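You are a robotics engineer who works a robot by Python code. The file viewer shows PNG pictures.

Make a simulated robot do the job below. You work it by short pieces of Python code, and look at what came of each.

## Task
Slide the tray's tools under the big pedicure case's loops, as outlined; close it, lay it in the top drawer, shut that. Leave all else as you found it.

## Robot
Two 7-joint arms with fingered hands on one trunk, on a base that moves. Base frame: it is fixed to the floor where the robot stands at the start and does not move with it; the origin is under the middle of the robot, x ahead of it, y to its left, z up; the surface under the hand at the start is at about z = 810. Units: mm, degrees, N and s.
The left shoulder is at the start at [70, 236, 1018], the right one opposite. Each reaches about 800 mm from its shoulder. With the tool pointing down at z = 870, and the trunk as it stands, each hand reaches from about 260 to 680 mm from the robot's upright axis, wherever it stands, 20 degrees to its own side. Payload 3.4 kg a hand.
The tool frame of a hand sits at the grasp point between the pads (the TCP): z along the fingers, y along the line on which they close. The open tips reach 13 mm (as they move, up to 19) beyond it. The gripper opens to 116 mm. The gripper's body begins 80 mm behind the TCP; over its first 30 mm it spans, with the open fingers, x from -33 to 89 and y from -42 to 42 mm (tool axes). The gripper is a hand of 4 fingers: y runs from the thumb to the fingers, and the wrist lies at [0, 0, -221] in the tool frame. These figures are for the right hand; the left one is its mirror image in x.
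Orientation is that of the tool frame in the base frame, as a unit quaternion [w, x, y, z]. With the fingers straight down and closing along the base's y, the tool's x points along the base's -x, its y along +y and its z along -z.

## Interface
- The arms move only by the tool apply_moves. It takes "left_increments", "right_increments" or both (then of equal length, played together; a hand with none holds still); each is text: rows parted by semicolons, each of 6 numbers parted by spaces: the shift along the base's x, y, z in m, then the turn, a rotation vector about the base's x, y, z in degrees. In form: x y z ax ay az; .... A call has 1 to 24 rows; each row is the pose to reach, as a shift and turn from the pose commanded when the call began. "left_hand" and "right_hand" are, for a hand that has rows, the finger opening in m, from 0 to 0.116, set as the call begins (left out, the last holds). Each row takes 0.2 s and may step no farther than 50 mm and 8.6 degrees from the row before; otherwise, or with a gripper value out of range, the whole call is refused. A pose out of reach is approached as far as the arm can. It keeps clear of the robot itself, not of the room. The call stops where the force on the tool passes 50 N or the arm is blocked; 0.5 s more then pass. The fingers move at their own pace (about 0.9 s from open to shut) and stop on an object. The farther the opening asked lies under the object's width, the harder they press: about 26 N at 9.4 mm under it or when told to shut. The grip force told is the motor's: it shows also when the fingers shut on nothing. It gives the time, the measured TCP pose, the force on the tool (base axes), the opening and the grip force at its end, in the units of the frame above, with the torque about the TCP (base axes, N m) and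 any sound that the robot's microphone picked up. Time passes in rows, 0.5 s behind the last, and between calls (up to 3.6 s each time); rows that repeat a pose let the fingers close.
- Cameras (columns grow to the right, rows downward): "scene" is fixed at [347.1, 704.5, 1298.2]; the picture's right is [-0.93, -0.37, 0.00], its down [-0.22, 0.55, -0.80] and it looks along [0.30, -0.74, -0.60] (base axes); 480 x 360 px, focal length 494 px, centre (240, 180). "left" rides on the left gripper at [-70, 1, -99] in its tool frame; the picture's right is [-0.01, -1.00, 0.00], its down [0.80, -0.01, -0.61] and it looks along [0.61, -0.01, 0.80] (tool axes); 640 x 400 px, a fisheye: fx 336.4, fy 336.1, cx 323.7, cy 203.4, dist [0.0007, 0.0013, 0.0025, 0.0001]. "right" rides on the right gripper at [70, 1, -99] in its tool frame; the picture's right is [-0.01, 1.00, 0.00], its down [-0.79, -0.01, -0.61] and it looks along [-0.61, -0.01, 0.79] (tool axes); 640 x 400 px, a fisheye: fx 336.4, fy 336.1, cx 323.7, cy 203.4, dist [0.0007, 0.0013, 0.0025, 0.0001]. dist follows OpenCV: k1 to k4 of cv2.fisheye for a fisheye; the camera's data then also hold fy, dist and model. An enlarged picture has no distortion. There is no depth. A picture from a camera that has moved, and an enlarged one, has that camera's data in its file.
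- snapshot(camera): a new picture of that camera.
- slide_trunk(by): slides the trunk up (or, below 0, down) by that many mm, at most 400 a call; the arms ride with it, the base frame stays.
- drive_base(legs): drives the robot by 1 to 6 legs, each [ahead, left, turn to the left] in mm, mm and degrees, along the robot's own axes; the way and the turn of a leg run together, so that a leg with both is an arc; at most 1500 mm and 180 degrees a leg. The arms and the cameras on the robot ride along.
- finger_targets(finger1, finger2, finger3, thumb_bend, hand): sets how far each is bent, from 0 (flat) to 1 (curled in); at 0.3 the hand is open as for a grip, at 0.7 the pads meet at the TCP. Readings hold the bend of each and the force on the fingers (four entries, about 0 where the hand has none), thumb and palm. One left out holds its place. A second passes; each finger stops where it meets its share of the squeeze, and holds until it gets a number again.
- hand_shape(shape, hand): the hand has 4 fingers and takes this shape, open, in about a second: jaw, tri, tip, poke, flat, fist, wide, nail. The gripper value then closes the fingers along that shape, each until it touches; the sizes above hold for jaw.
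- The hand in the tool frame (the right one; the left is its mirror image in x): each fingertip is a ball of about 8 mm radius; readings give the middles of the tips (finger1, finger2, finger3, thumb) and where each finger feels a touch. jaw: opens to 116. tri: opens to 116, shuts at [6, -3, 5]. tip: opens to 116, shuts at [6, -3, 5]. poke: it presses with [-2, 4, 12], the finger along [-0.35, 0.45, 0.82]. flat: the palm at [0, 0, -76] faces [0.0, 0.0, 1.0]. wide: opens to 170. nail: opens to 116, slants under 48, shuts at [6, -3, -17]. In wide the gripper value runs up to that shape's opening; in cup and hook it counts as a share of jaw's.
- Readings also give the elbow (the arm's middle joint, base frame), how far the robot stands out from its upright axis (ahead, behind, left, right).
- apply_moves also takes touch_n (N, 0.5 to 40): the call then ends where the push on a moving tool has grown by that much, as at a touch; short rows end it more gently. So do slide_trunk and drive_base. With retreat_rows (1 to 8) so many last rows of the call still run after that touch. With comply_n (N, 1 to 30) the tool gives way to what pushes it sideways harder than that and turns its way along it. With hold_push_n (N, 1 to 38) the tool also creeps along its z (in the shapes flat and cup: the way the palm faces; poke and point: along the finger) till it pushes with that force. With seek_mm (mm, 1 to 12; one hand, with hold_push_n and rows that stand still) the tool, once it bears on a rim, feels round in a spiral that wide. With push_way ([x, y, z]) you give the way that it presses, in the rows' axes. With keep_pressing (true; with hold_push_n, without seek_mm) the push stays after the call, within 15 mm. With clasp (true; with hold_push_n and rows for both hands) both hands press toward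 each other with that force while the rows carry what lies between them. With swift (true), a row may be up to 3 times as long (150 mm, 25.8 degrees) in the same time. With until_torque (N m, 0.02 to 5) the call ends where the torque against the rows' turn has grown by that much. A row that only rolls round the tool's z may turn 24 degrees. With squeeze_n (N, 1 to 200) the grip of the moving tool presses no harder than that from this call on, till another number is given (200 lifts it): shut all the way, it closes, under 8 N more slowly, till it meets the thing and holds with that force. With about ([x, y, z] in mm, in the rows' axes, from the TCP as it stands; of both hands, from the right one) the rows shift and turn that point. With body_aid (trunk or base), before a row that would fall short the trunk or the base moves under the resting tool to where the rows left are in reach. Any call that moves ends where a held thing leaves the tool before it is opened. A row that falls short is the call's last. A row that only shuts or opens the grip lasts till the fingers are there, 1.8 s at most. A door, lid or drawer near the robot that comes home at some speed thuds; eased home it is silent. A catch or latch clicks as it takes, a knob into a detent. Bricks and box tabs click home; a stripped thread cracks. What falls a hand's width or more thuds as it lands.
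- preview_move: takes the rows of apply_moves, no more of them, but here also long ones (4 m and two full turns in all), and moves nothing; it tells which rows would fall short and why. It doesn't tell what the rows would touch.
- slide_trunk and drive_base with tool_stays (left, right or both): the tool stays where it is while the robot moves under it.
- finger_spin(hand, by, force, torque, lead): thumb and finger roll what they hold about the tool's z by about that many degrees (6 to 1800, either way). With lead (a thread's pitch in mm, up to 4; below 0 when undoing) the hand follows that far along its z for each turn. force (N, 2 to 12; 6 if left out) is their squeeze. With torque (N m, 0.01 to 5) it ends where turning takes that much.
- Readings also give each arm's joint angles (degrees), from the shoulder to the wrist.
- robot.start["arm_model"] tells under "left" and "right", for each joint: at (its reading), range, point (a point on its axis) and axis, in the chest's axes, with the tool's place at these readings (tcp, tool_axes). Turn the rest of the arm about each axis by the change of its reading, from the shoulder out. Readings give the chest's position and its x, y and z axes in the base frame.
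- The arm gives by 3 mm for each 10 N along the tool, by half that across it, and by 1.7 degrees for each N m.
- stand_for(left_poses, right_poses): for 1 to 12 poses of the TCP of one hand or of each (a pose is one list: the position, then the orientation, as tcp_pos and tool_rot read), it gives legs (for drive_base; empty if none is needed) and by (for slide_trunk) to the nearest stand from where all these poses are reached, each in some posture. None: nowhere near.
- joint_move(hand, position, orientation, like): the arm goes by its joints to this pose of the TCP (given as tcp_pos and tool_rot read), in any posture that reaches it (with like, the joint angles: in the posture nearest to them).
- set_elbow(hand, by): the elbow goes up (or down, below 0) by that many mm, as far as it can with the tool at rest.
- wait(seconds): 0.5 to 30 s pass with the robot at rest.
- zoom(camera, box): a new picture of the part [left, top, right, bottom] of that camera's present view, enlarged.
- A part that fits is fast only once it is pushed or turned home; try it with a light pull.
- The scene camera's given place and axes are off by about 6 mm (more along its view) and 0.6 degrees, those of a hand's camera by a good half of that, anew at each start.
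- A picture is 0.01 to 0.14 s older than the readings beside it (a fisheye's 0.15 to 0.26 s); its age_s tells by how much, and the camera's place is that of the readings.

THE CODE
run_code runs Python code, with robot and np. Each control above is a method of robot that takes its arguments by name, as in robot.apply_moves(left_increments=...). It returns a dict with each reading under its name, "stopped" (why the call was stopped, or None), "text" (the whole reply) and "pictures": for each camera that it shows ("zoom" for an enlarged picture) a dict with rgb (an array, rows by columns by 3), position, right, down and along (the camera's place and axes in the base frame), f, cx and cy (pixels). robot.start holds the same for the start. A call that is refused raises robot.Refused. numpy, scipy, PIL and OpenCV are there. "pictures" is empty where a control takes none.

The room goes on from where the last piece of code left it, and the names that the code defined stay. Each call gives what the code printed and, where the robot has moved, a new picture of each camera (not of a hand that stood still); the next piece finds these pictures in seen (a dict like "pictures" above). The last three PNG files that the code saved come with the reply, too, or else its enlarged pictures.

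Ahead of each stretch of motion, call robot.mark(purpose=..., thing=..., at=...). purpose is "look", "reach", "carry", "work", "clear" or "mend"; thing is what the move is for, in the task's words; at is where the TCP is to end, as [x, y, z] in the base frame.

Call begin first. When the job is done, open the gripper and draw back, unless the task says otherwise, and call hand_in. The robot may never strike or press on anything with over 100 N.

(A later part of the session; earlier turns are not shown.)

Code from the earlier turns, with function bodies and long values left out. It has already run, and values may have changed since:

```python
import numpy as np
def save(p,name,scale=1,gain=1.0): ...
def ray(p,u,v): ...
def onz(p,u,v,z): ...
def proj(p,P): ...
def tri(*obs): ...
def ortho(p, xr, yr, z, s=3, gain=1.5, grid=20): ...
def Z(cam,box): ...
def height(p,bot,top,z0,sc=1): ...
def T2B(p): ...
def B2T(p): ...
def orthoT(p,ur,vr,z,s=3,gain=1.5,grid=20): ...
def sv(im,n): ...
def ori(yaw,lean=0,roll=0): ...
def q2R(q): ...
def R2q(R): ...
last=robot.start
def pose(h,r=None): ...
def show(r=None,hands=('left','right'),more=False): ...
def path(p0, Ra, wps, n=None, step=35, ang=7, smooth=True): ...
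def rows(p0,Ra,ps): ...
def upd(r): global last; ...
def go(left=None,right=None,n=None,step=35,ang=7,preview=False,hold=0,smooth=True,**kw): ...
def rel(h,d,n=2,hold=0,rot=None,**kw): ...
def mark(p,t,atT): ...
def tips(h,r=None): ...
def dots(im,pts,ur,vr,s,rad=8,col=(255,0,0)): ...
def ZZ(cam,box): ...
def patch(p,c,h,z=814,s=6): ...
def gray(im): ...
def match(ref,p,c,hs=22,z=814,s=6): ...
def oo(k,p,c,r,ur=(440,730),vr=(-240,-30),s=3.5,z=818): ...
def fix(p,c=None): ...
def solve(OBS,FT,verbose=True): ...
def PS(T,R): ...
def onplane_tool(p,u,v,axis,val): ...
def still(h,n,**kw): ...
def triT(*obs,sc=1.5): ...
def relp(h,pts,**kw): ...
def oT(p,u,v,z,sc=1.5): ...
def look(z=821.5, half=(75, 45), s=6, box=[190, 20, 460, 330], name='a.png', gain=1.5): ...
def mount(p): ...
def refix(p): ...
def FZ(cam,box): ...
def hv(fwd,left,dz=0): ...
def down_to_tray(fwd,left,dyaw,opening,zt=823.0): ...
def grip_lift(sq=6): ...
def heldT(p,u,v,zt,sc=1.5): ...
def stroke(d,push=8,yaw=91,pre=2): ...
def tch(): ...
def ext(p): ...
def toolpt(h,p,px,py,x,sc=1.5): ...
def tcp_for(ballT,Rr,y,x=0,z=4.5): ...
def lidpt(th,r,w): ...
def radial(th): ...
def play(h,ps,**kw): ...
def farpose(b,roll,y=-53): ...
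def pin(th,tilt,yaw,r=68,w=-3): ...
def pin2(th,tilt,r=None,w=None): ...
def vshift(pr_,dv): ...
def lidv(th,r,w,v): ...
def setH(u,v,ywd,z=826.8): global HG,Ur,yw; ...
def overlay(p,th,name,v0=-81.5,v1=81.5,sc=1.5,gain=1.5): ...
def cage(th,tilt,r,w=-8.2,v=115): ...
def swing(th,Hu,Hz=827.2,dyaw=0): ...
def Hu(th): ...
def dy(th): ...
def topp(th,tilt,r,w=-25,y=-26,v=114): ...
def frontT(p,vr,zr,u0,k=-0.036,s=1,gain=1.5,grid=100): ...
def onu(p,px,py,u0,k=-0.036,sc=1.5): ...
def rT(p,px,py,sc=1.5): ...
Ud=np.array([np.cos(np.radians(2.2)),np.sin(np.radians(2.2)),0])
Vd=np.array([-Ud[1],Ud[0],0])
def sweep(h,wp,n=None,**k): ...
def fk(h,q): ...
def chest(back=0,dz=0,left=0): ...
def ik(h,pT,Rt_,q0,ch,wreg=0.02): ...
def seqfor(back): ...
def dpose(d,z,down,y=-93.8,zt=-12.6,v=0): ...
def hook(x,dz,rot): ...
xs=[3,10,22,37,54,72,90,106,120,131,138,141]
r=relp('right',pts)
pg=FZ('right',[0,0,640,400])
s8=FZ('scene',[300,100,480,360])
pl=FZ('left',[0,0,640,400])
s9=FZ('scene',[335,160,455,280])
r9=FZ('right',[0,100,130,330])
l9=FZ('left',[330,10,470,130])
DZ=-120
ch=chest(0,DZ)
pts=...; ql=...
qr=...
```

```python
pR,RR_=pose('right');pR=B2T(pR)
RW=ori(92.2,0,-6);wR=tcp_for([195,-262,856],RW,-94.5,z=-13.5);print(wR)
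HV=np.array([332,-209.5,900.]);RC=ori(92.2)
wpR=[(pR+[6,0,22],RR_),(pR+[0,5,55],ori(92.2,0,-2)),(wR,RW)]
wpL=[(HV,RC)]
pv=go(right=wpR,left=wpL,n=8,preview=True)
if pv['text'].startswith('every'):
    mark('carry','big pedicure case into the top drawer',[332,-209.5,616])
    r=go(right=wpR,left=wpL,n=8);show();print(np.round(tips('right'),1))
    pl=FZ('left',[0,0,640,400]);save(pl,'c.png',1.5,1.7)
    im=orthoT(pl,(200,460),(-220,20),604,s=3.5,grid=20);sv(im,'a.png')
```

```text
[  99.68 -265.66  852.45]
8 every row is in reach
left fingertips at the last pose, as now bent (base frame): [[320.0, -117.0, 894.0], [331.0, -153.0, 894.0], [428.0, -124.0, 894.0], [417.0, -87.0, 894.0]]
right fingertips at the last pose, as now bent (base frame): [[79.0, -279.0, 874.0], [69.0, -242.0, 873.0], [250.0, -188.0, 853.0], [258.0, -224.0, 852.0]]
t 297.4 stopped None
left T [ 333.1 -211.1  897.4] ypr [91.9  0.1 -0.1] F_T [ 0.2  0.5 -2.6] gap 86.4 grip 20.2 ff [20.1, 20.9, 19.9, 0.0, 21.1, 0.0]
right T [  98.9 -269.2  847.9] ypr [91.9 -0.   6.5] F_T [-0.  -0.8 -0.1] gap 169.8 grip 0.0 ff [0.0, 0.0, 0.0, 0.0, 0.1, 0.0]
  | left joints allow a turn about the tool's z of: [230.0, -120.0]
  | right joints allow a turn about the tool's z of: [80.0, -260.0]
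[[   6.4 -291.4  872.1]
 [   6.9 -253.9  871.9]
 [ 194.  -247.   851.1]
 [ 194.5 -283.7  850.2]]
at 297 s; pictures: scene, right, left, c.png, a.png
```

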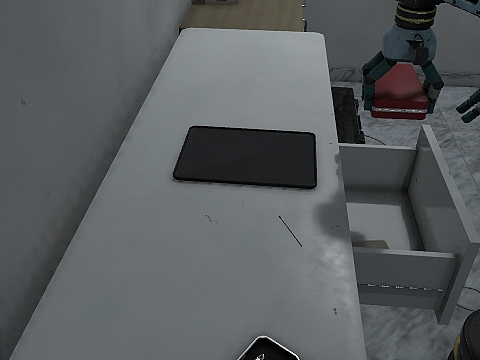

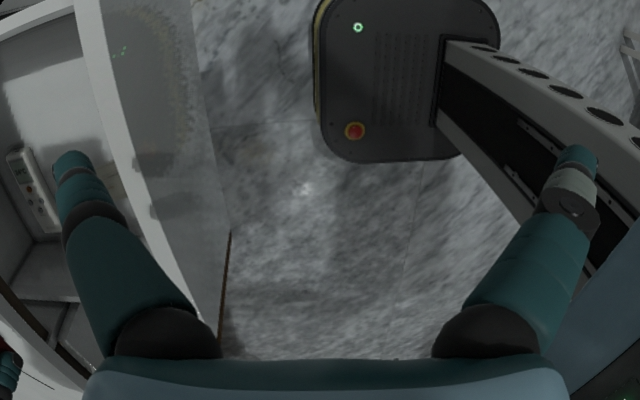

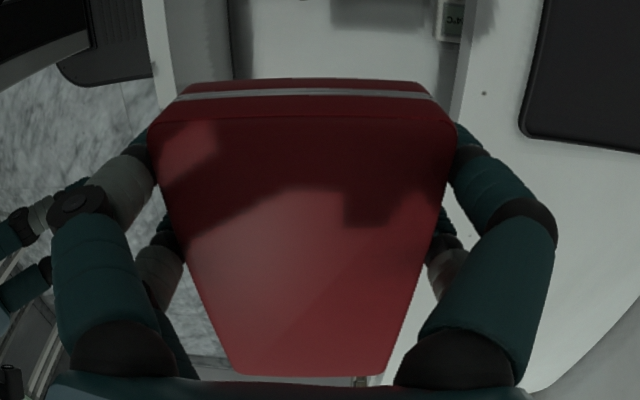

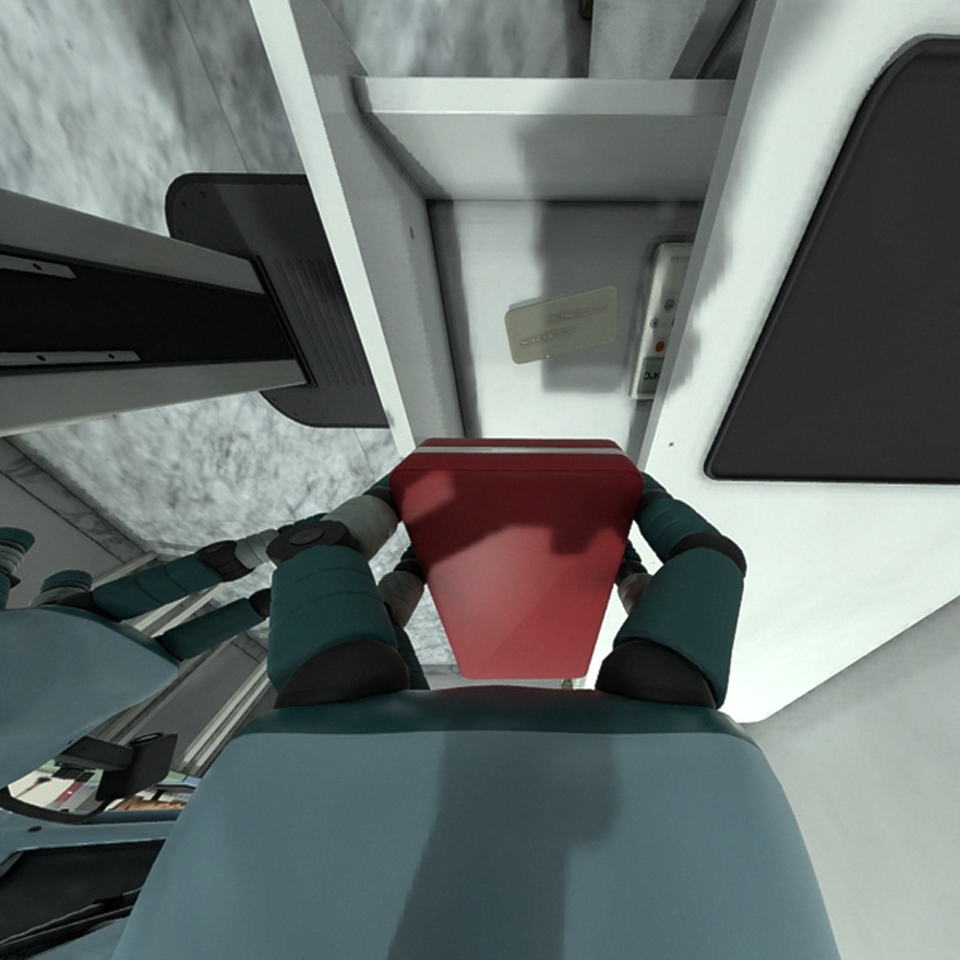

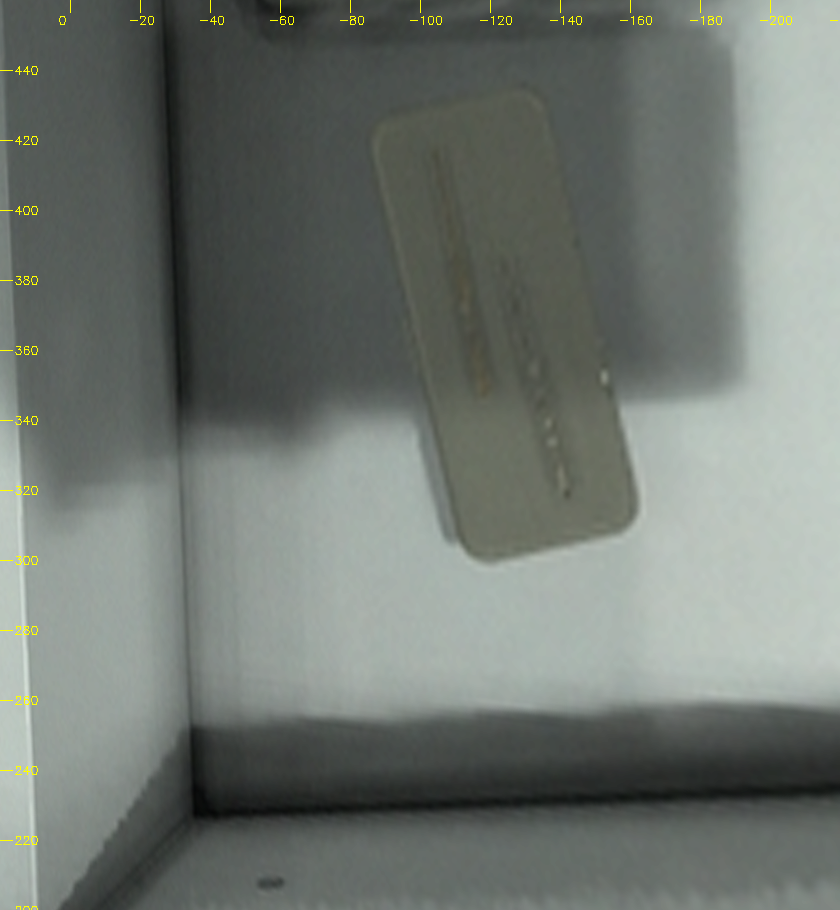

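```python
pg2=FZ('right',[0,0,160,120]);save(pg2,'a.png',1.5,1.6)
s10=FZ('scene',[335,50,455,200]);save(s10,'b.png',2,1.8)
for z_ in (708,712.6,717): print(z_,'old right cam inner',oT(pg,245,380,z_),oT(pg,5,385,z_),'outer',oT(pg,222,344,z_),oT(pg,5,349,z_))
```

```text
708 old right cam inner [ 292.6 -342.7  708. ] [ 399.5 -338.   708. ] outer [ 293.6 -355.3  708. ] [ 383.8 -351.2  708. ]
712.6 old right cam inner [ 288.2 -343.2  712.6] [ 391.3 -338.7  712.6] outer [ 289.1 -355.3  712.6] [ 376.2 -351.4  712.6]
717 old right cam inner [ 283.9 -343.6  717. ] [ 383.4 -339.3  717. ] outer [ 284.8 -355.4  717. ] [ 368.8 -351.6  717. ]
at 297 s; pictures: a.png, b.png
```

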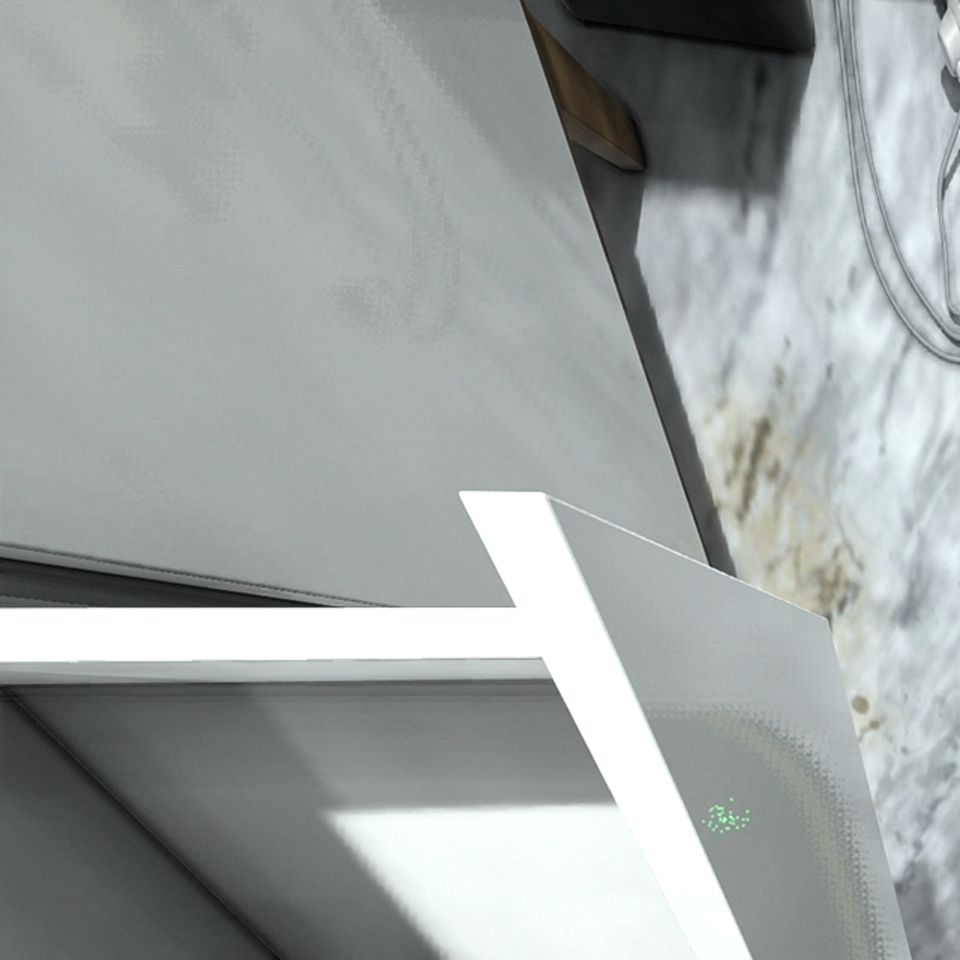

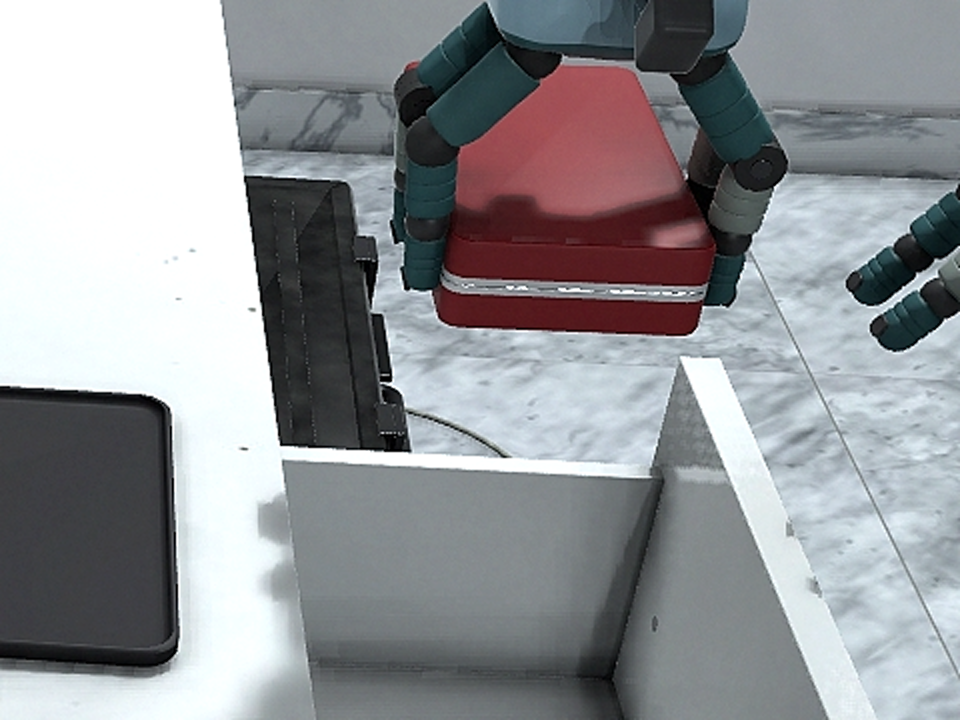

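```python
r=upd(robot.slide_trunk(by=-120));show()
if not r['stopped']:
    r=go(left=[(np.array([333,-206.5,742.]),RC),(np.array([333,-206.8,645.]),RC)],n=7);show(more=True)
    pl=FZ('left',[0,0,640,400]);save(pl,'c.png',1.5,1.7)
    s10=FZ('scene',[335,130,455,280]);save(s10,'b.png',2,1.8)
```

```text
t 299.4 stopped None
left T [ 333.  -210.6  779.7] ypr [92.3 -0.2 -0. ] F_T [ 0.7  0.3 -2.1] gap 86.4 grip 19.6 ff [20.2, 20.7, 20.0, 0.0, 21.1, 0.1]
right T [  97.3 -268.7  727.9] ypr [91.9 -0.1  6.5] F_T [ 0.1  0.3 -0.1] gap 169.8 grip 0.0 ff [0.0, 0.0, 0.1, 0.0, 0.0, 0.0]
t 301.2 stopped None
left T [ 333.2 -206.2  643. ] ypr [91.9  0.1 -0.1] F_T [ 0.4 -0.2 -2.8] gap 86.4 grip 19.9 ff [20.1, 20.9, 19.8, 0.1, 21.1, 0.0]
   tips [[-18.7, 51.7, 5.3], [19.0, 51.9, 5.0], [18.3, -50.7, 4.3], [-18.5, -50.2, 4.5]] j [93.9, -12.0, -106.7, 48.9, -75.4, 79.3, 58.9] elbow [144.  32. 915.] tq [0.11, 0.02, -0.02]
right T [  97.4 -268.8  727.5] ypr [91.9 -0.1  6.5] F_T [-0.6 -0.3  0.5] gap 169.8 grip 0.0 ff [0.0, 0.1, 0.0, 0.1, 0.0, 0.0]
   tips [[19.0, 95.4, -13.6], [-18.5, 93.6, -13.5], [-19.0, -94.8, -14.0], [17.7, -94.2, -13.0]] j [78.5, 52.7, -68.4, 140.8, -78.3, 103.4, 88.9] elbow [  87. -561.  880.] tq [0.02, -0.05, 0.02]
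  | left joints allow a turn about the tool's z of: [230.0, -110.0]
at 301 s; pictures: scene, right, left, c.png, b.png
```

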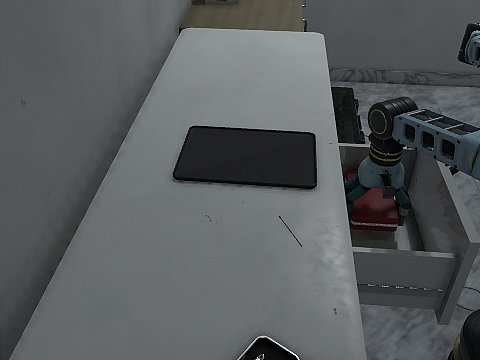

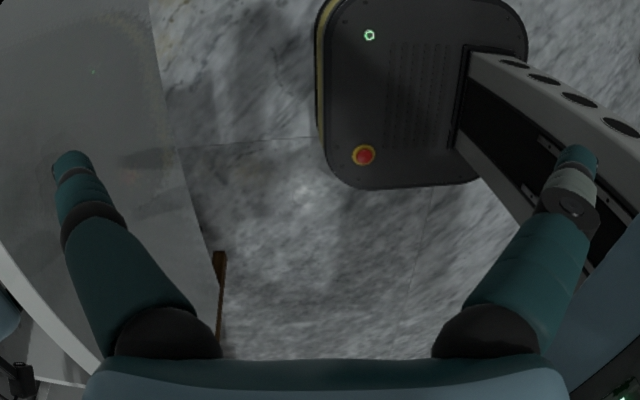

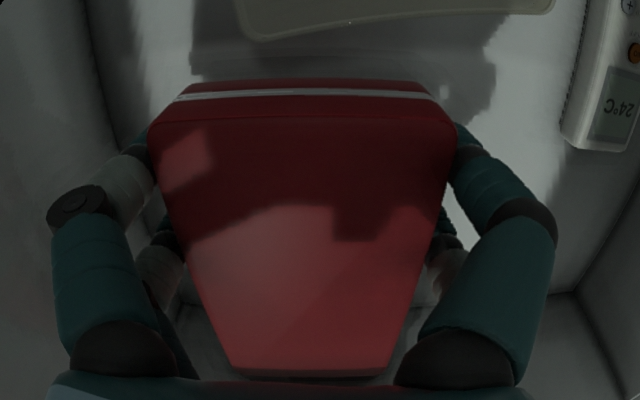

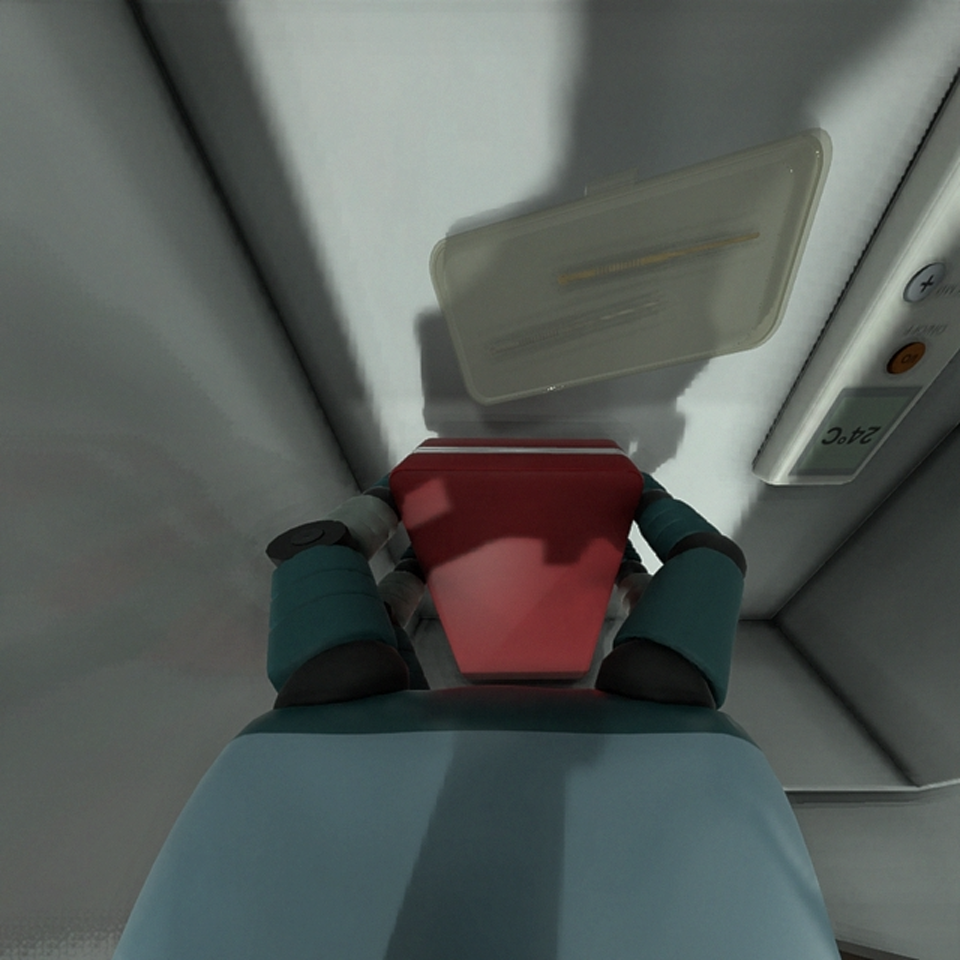

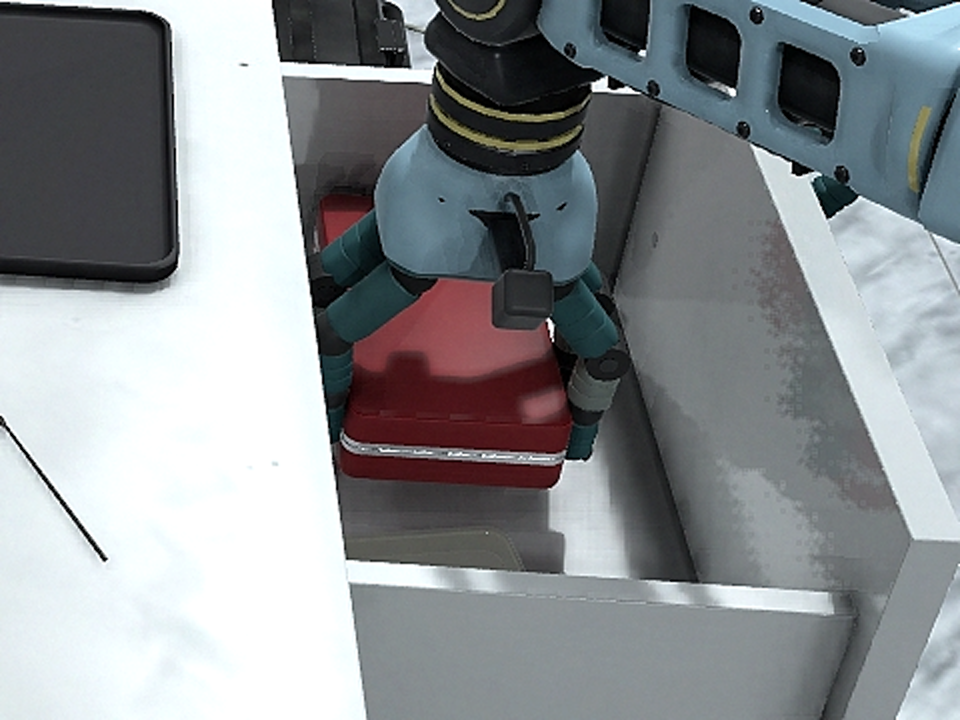

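```python
print('box corner',triT((pl,490,403),(s10,495*.75,527*.75)),oT(pl,490,403,605))
r=relp('left',[(0,-0.5,-z_) for z_ in (8,15,20,24,27,30,33,36)],touch_n=4);show(hands=('left',),more=True)
pl=FZ('left',[140,0,500,300]);save(pl,'c.png',1.5,1.7)
```

```text
box corner (array([ 315.1, -157.4,  611.4]), [2.2, 2.2]) [ 316.3 -158.8  605. ]
t 303.2 stopped stopped in row 7 (left hand): the force on the tool changed by as much as was asked; the commanded pose now lies on the row's line, as far along as the tool got
left T [ 332.7 -207.   620.3] ypr [91.8  0.4 -0.3] F_T [-0.7 -0.6  0.5] gap 86.4 grip 19.6 ff [20.3, 20.6, 19.7, 0.1, 21.2, 0.1]
   tips [[-18.7, 51.7, 5.3], [19.0, 51.9, 5.0], [18.3, -50.7, 4.3], [-18.5, -50.2, 4.5]] j [91.2, -12.7, -108.0, 47.6, -76.6, 76.9, 58.6] elbow [146.  29. 901.] tq [0.01, -0.07, -0.01]
  | left joints allow a turn about the tool's z of: [230.0, -110.0]
  | stopped in row 7 (left hand): the force on the tool changed by as much as was asked; the commanded pose now lies on the row's line, as far along as the tool got
at 303 s; pictures: scene, left, c.png
```

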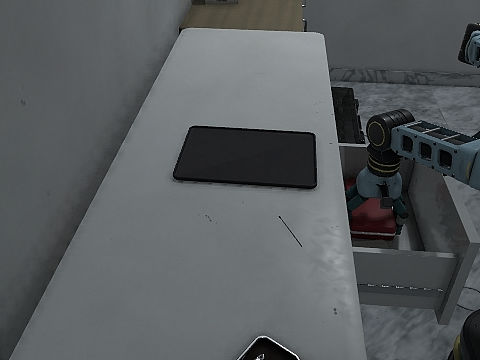

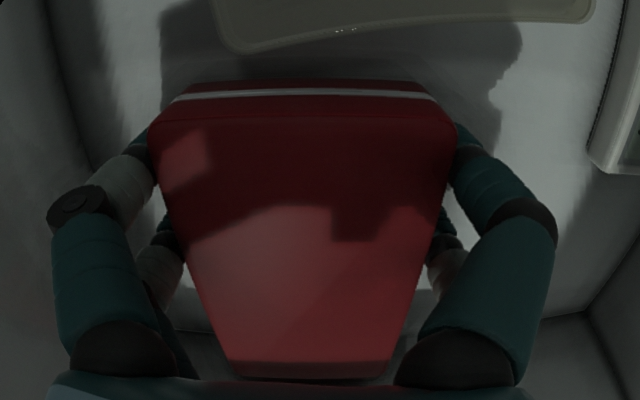

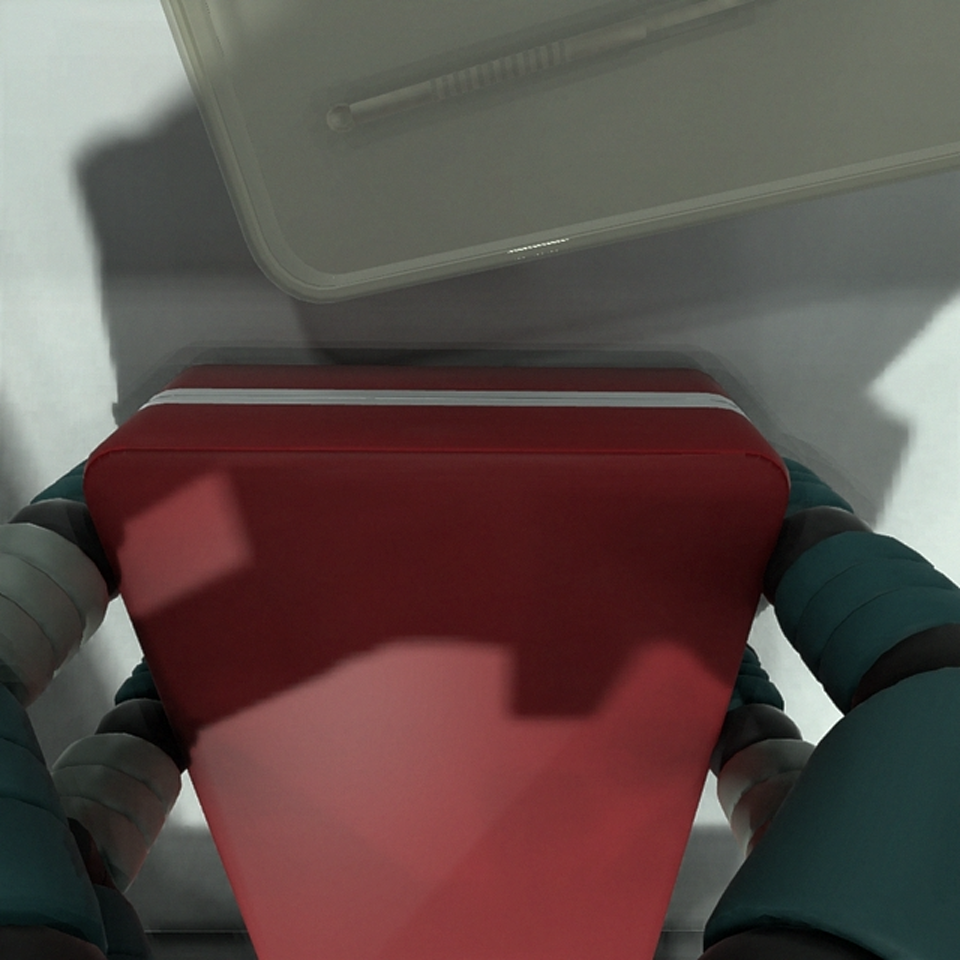

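```python
pL,RL=pose('left');pL=B2T(pL)
endL=np.array([290,-60,850.])
wp=[(pL+[0,0,90],RL),(pL+[-4,15,185],RL),(endL,ori(92,0,8))]
pv=go(left=wp,preview=True)
mark('clear','big pedicure case',endL)
r=still('left',2,left_hand=0.106);print(r['stopped'],r['left_finger_gap'],r['left_finger forces'])
if not r['stopped']:
    r=go(left=wp);show()
    s10=FZ('scene',[335,150,455,270]);save(s10,'b.png',2,1.8)
    pl=FZ('left',[140,0,500,360]);save(pl,'c.png',1.5,1.7)
```

```text
11 every row is in reach
left fingertips at the last pose, as now bent (base frame): [[242.0, 18.0, 837.0], [253.0, -18.0, 837.0], [349.0, 11.0, 851.0], [338.0, 48.0, 851.0]]
None 107.0 [0.0, 0.1, 0.0, 0.0, 0.0, 0.1]
t 307.0 stopped None
left T [291.2 -59.1 849.1] ypr [92.1  0.  -8. ] F_T [-0.2  0.3  0.2] gap 107.1 grip 0.1 ff [0.0, 0.0, 0.1, 0.1, 0.0, 0.0]
right T [  97.4 -268.3  727.5] ypr [91.9 -0.1  6.5] F_T [-0.1 -0.2 -0.7] gap 169.8 grip 0.2 ff [0.0, 0.0, 0.1, 0.0, 0.1, 0.0]
  | left joints allow a turn about the tool's z of: [240.0, -110.0]
at 307 s; pictures: scene, left, b.png, c.png
```

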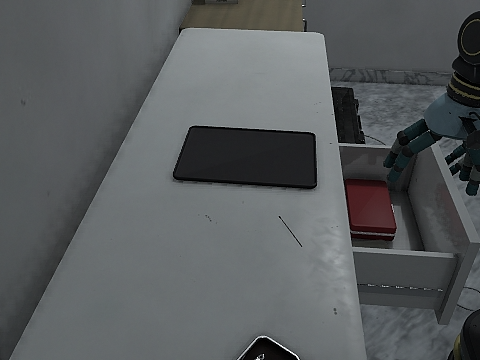

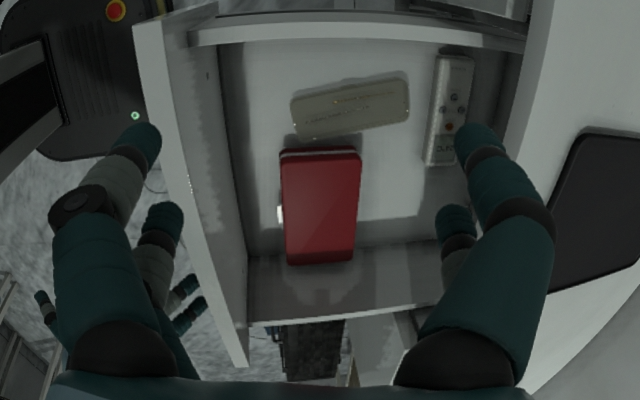

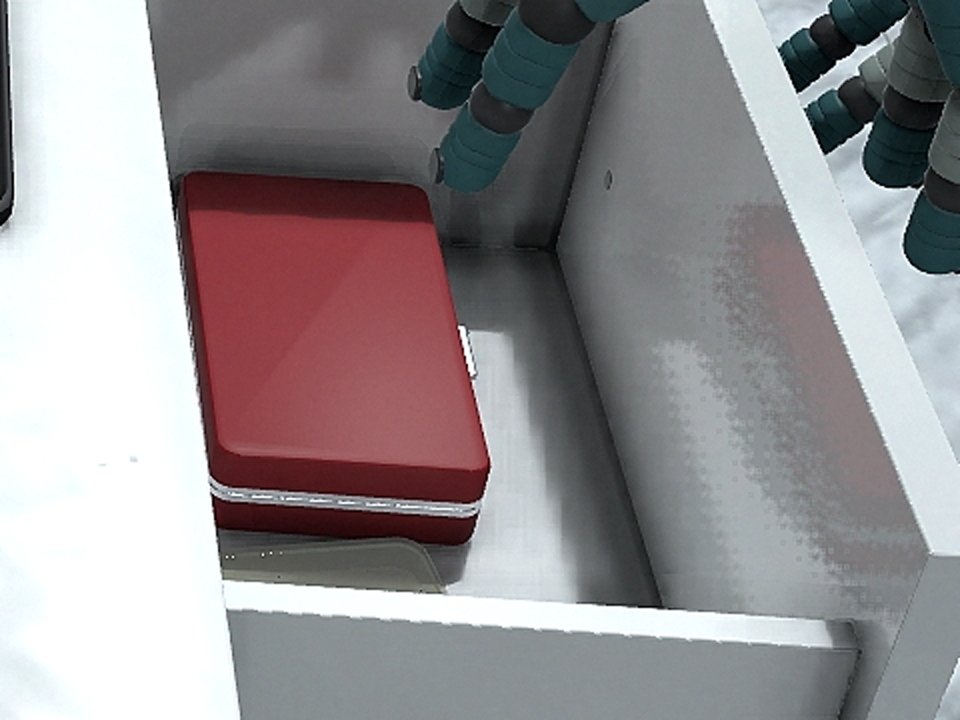

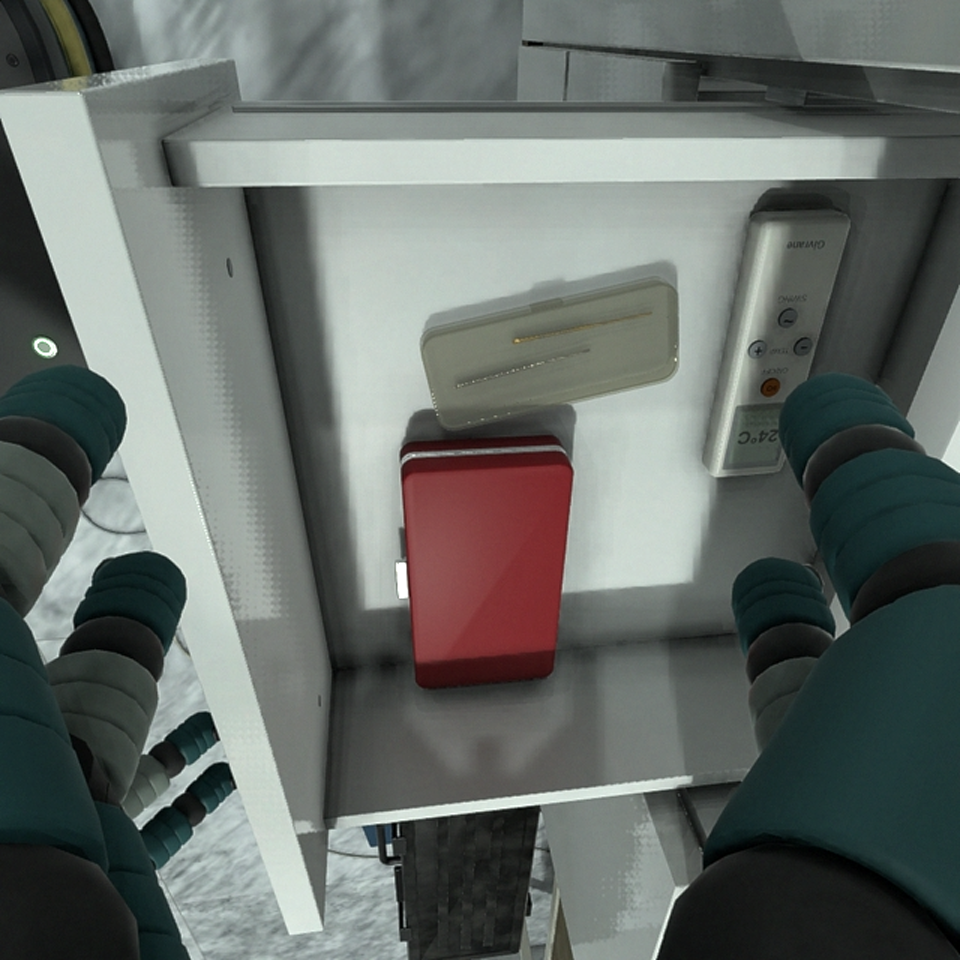

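```python
tp=np.array(tips('right'));b0=(tp[2]+tp[3])/2;print(b0)
p0,R0_=pose('right');offb=R0_.inv().apply(T2B(b0)-p0)
xs=[3,9,15,23,35,51,69,87,105,123,141,158,173,186,196,203]
seq=[hook(-x,0,-30*np.clip((x-15)/180,0,1)) for x in xs]
pv=robot.preview_move(right_increments=rows(*pose('right'),[(T2B(p),R_) for p,R_ in seq+[hook(-235,0,-30)]]));print(pv['text'].split('\n')[0])
if pv['text'].startswith('every'):
    mark('work','shut the top drawer',hook(-228,0,-30)[0])
    r=play('right',seq);show(hands=('right',));print(np.round(tips('right'),1))
    if not r['stopped']:
        r=relp('right',[(x*Ud[0],x*Ud[1],0) for x in (5,10,15,19,22,25,28,31,34,37)],touch_n=9);show(hands=('right',));print(np.round(tips('right'),1))
    pl=FZ('left',[0,0,640,400]);save(pl,'c.png',1.5,1.7)
    pg=FZ('right',[0,0,640,400]);save(pg,'a.png',1.5,1.5)
```

```text
[ 192.76 -264.47  730.16]
every row is in reach
t 310.8 stopped None
right T [ 314.4 -258.9  681. ] ypr [ 92.2  -0.  -23.8] F_T [-1.6 -0.2 -1.1] gap 167.1 grip 0.1 ff [0.0, 0.1, 2.1, 0.0, 0.0, 0.0]
  | right joints allow a turn about the tool's z of: [130.0, -250.0]
[[ 222.4 -281.4  654.9]
 [ 222.7 -243.9  655.5]
 [ 394.1 -237.8  730.9]
 [ 394.5 -275.2  728.7]]
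t 313.2 stopped stopped in row 10 (right hand): the force on the tool changed by as much as was asked; the commanded pose now lies on the row's line, as far along as the tool got
right T [ 340.5 -259.1  680.3] ypr [ 92.2  -0.  -23.8] F_T [-8.8 -0.3 -2.8] gap 169.8 grip 0.1 ff [0.1, 0.1, 3.9, 0.1, 5.2, 0.1]
  | right joints allow a turn about the tool's z of: [140.0, -240.0]
  | heard: click
  | stopped in row 10 (right hand): the force on the tool changed by as much as was asked; the commanded pose now lies on the row's line, as far along as the tool got
[[ 248.5 -281.7  654.2]
 [ 248.8 -244.1  654.8]
 [ 420.2 -236.2  729.1]
 [ 421.3 -275.1  728.7]]
at 313 s; pictures: scene, right, c.png, a.png
```

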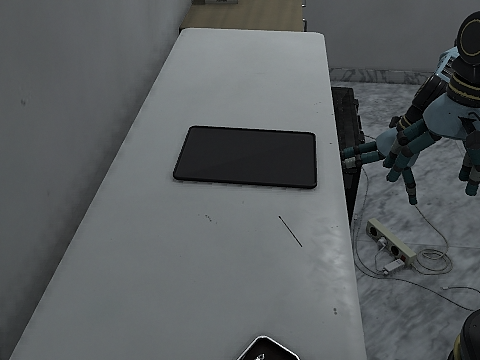

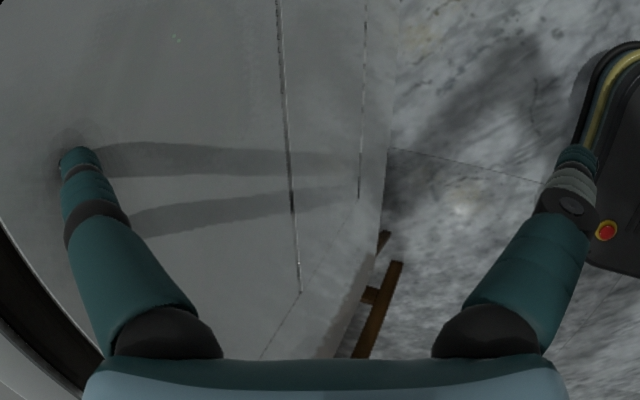

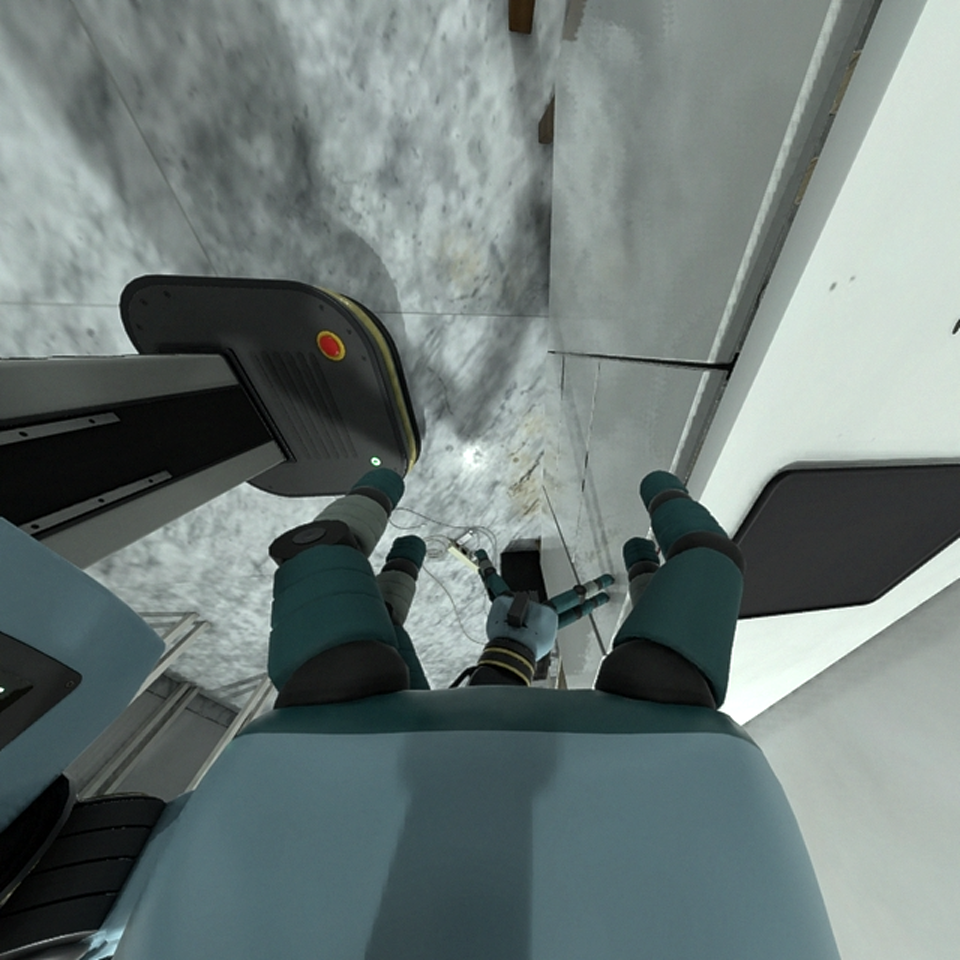

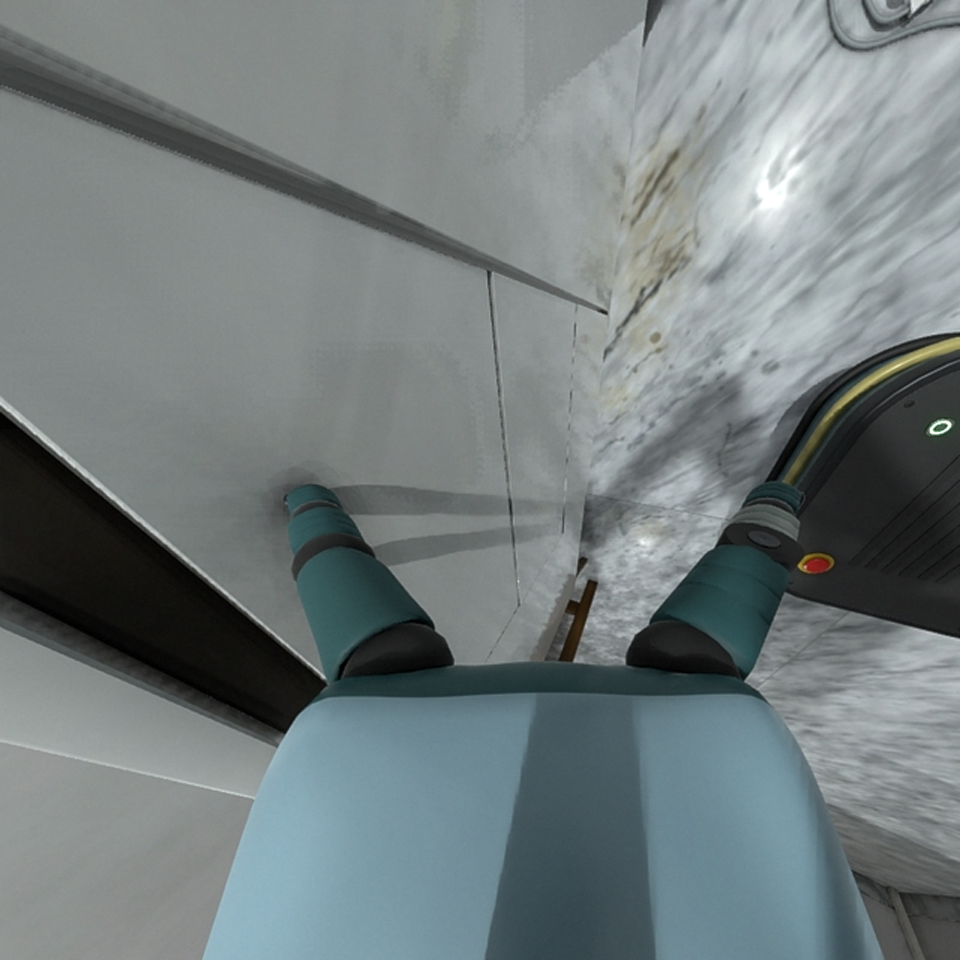

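```python
pR,RR_=pose('right');pR=B2T(pR);e=pR-Ud*90+[0,-15,35]
mark('clear','top drawer',e)
r=go(right=[(pR-Ud*30+[0,0,4],RR_),(e,ori(92.2,0,15))],n=6);show()
z2=FZ('left',[430,20,600,130]);save(z2,'a.png',1.5,1.7)
pg=FZ('right',[0,0,640,400]);save(pg,'b.png',1.5,1.5)
s11=FZ('scene',[130,100,400,360]);save(s11,'c.png',2,1.6)
```

```text
t 314.9 stopped None
left T [291.3 -59.2 849. ] ypr [92.1 -0.1 -8. ] F_T [-0.5  0.6  0.3] gap 107.1 grip 0.0 ff [0.1, 0.1, 0.0, 0.0, 0.1, 0.0]
right T [ 252.6 -275.6  716.3] ypr [ 91.9  -0.2 -15.1] F_T [0.5 0.5 0. ] gap 169.8 grip 0.2 ff [0.0, 0.0, 0.1, 0.0, 0.0, 0.0]
  | right joints allow a turn about the tool's z of: [100.0, -240.0]
at 315 s; pictures: scene, right, a.png, b.png, c.png
```

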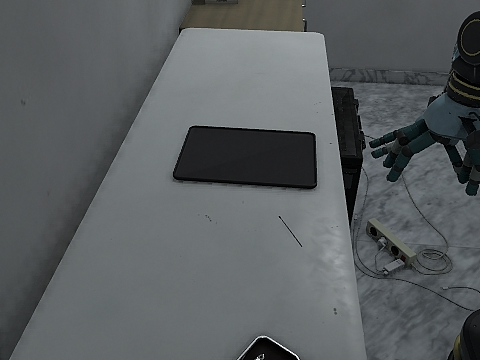

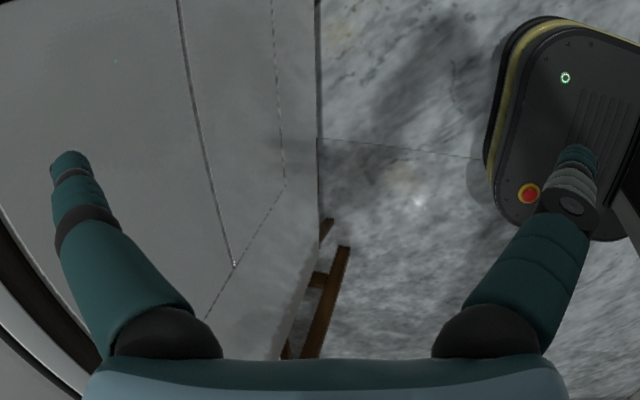

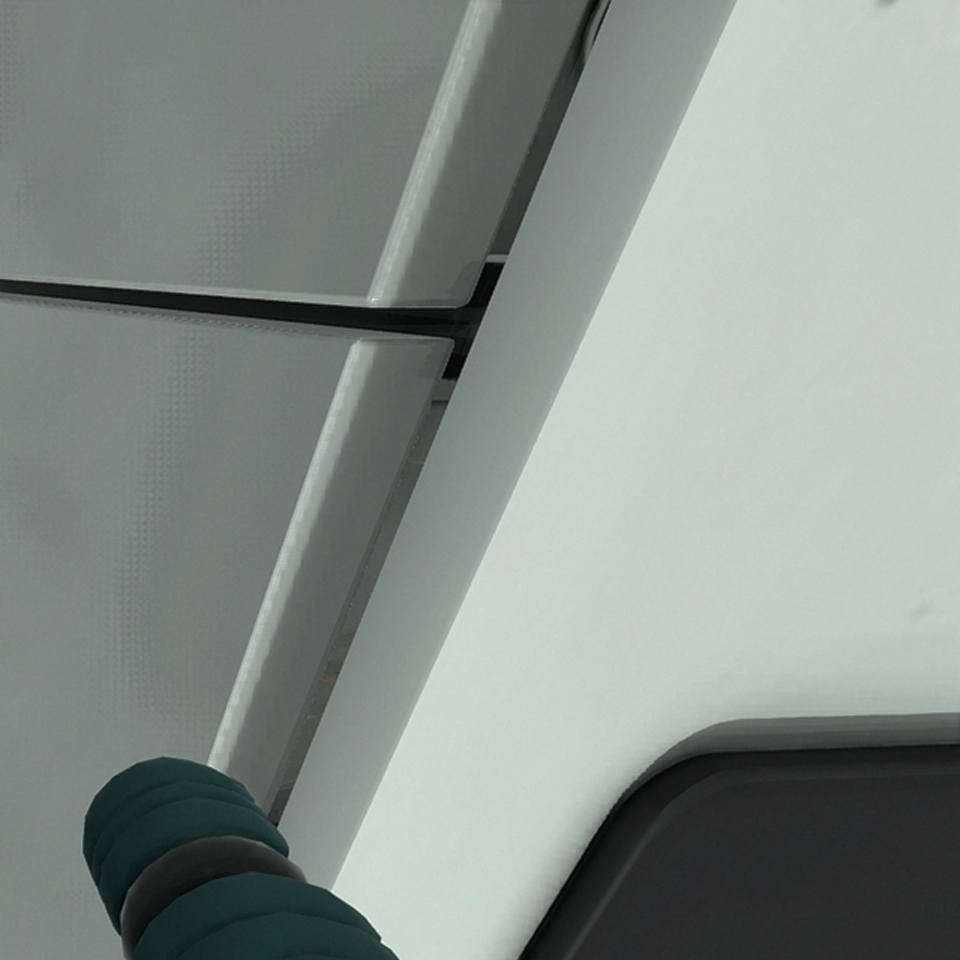

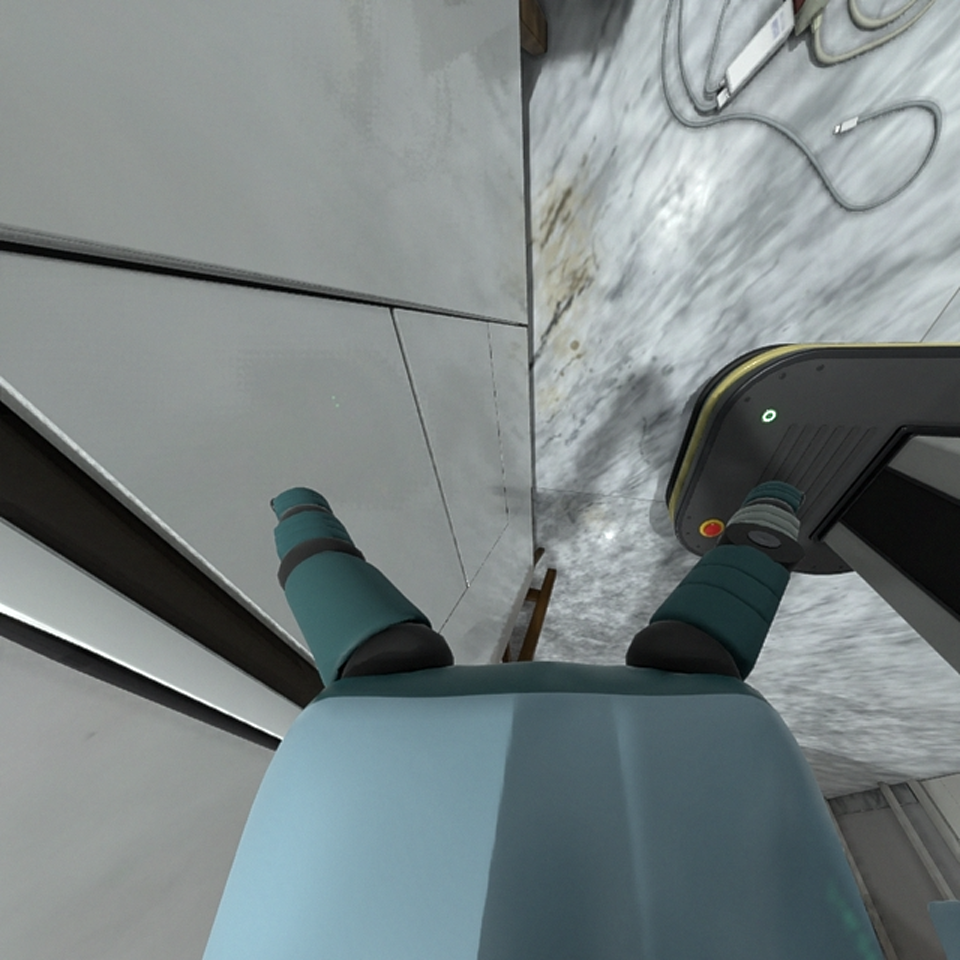

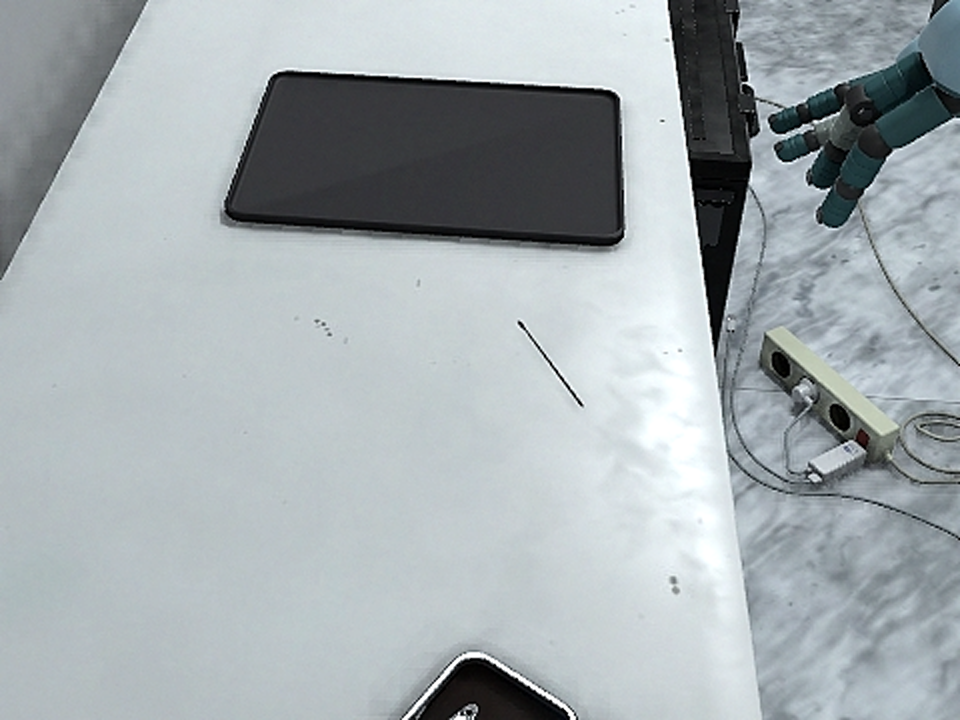

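Request:
hand_in()

```text
Handed in.
```

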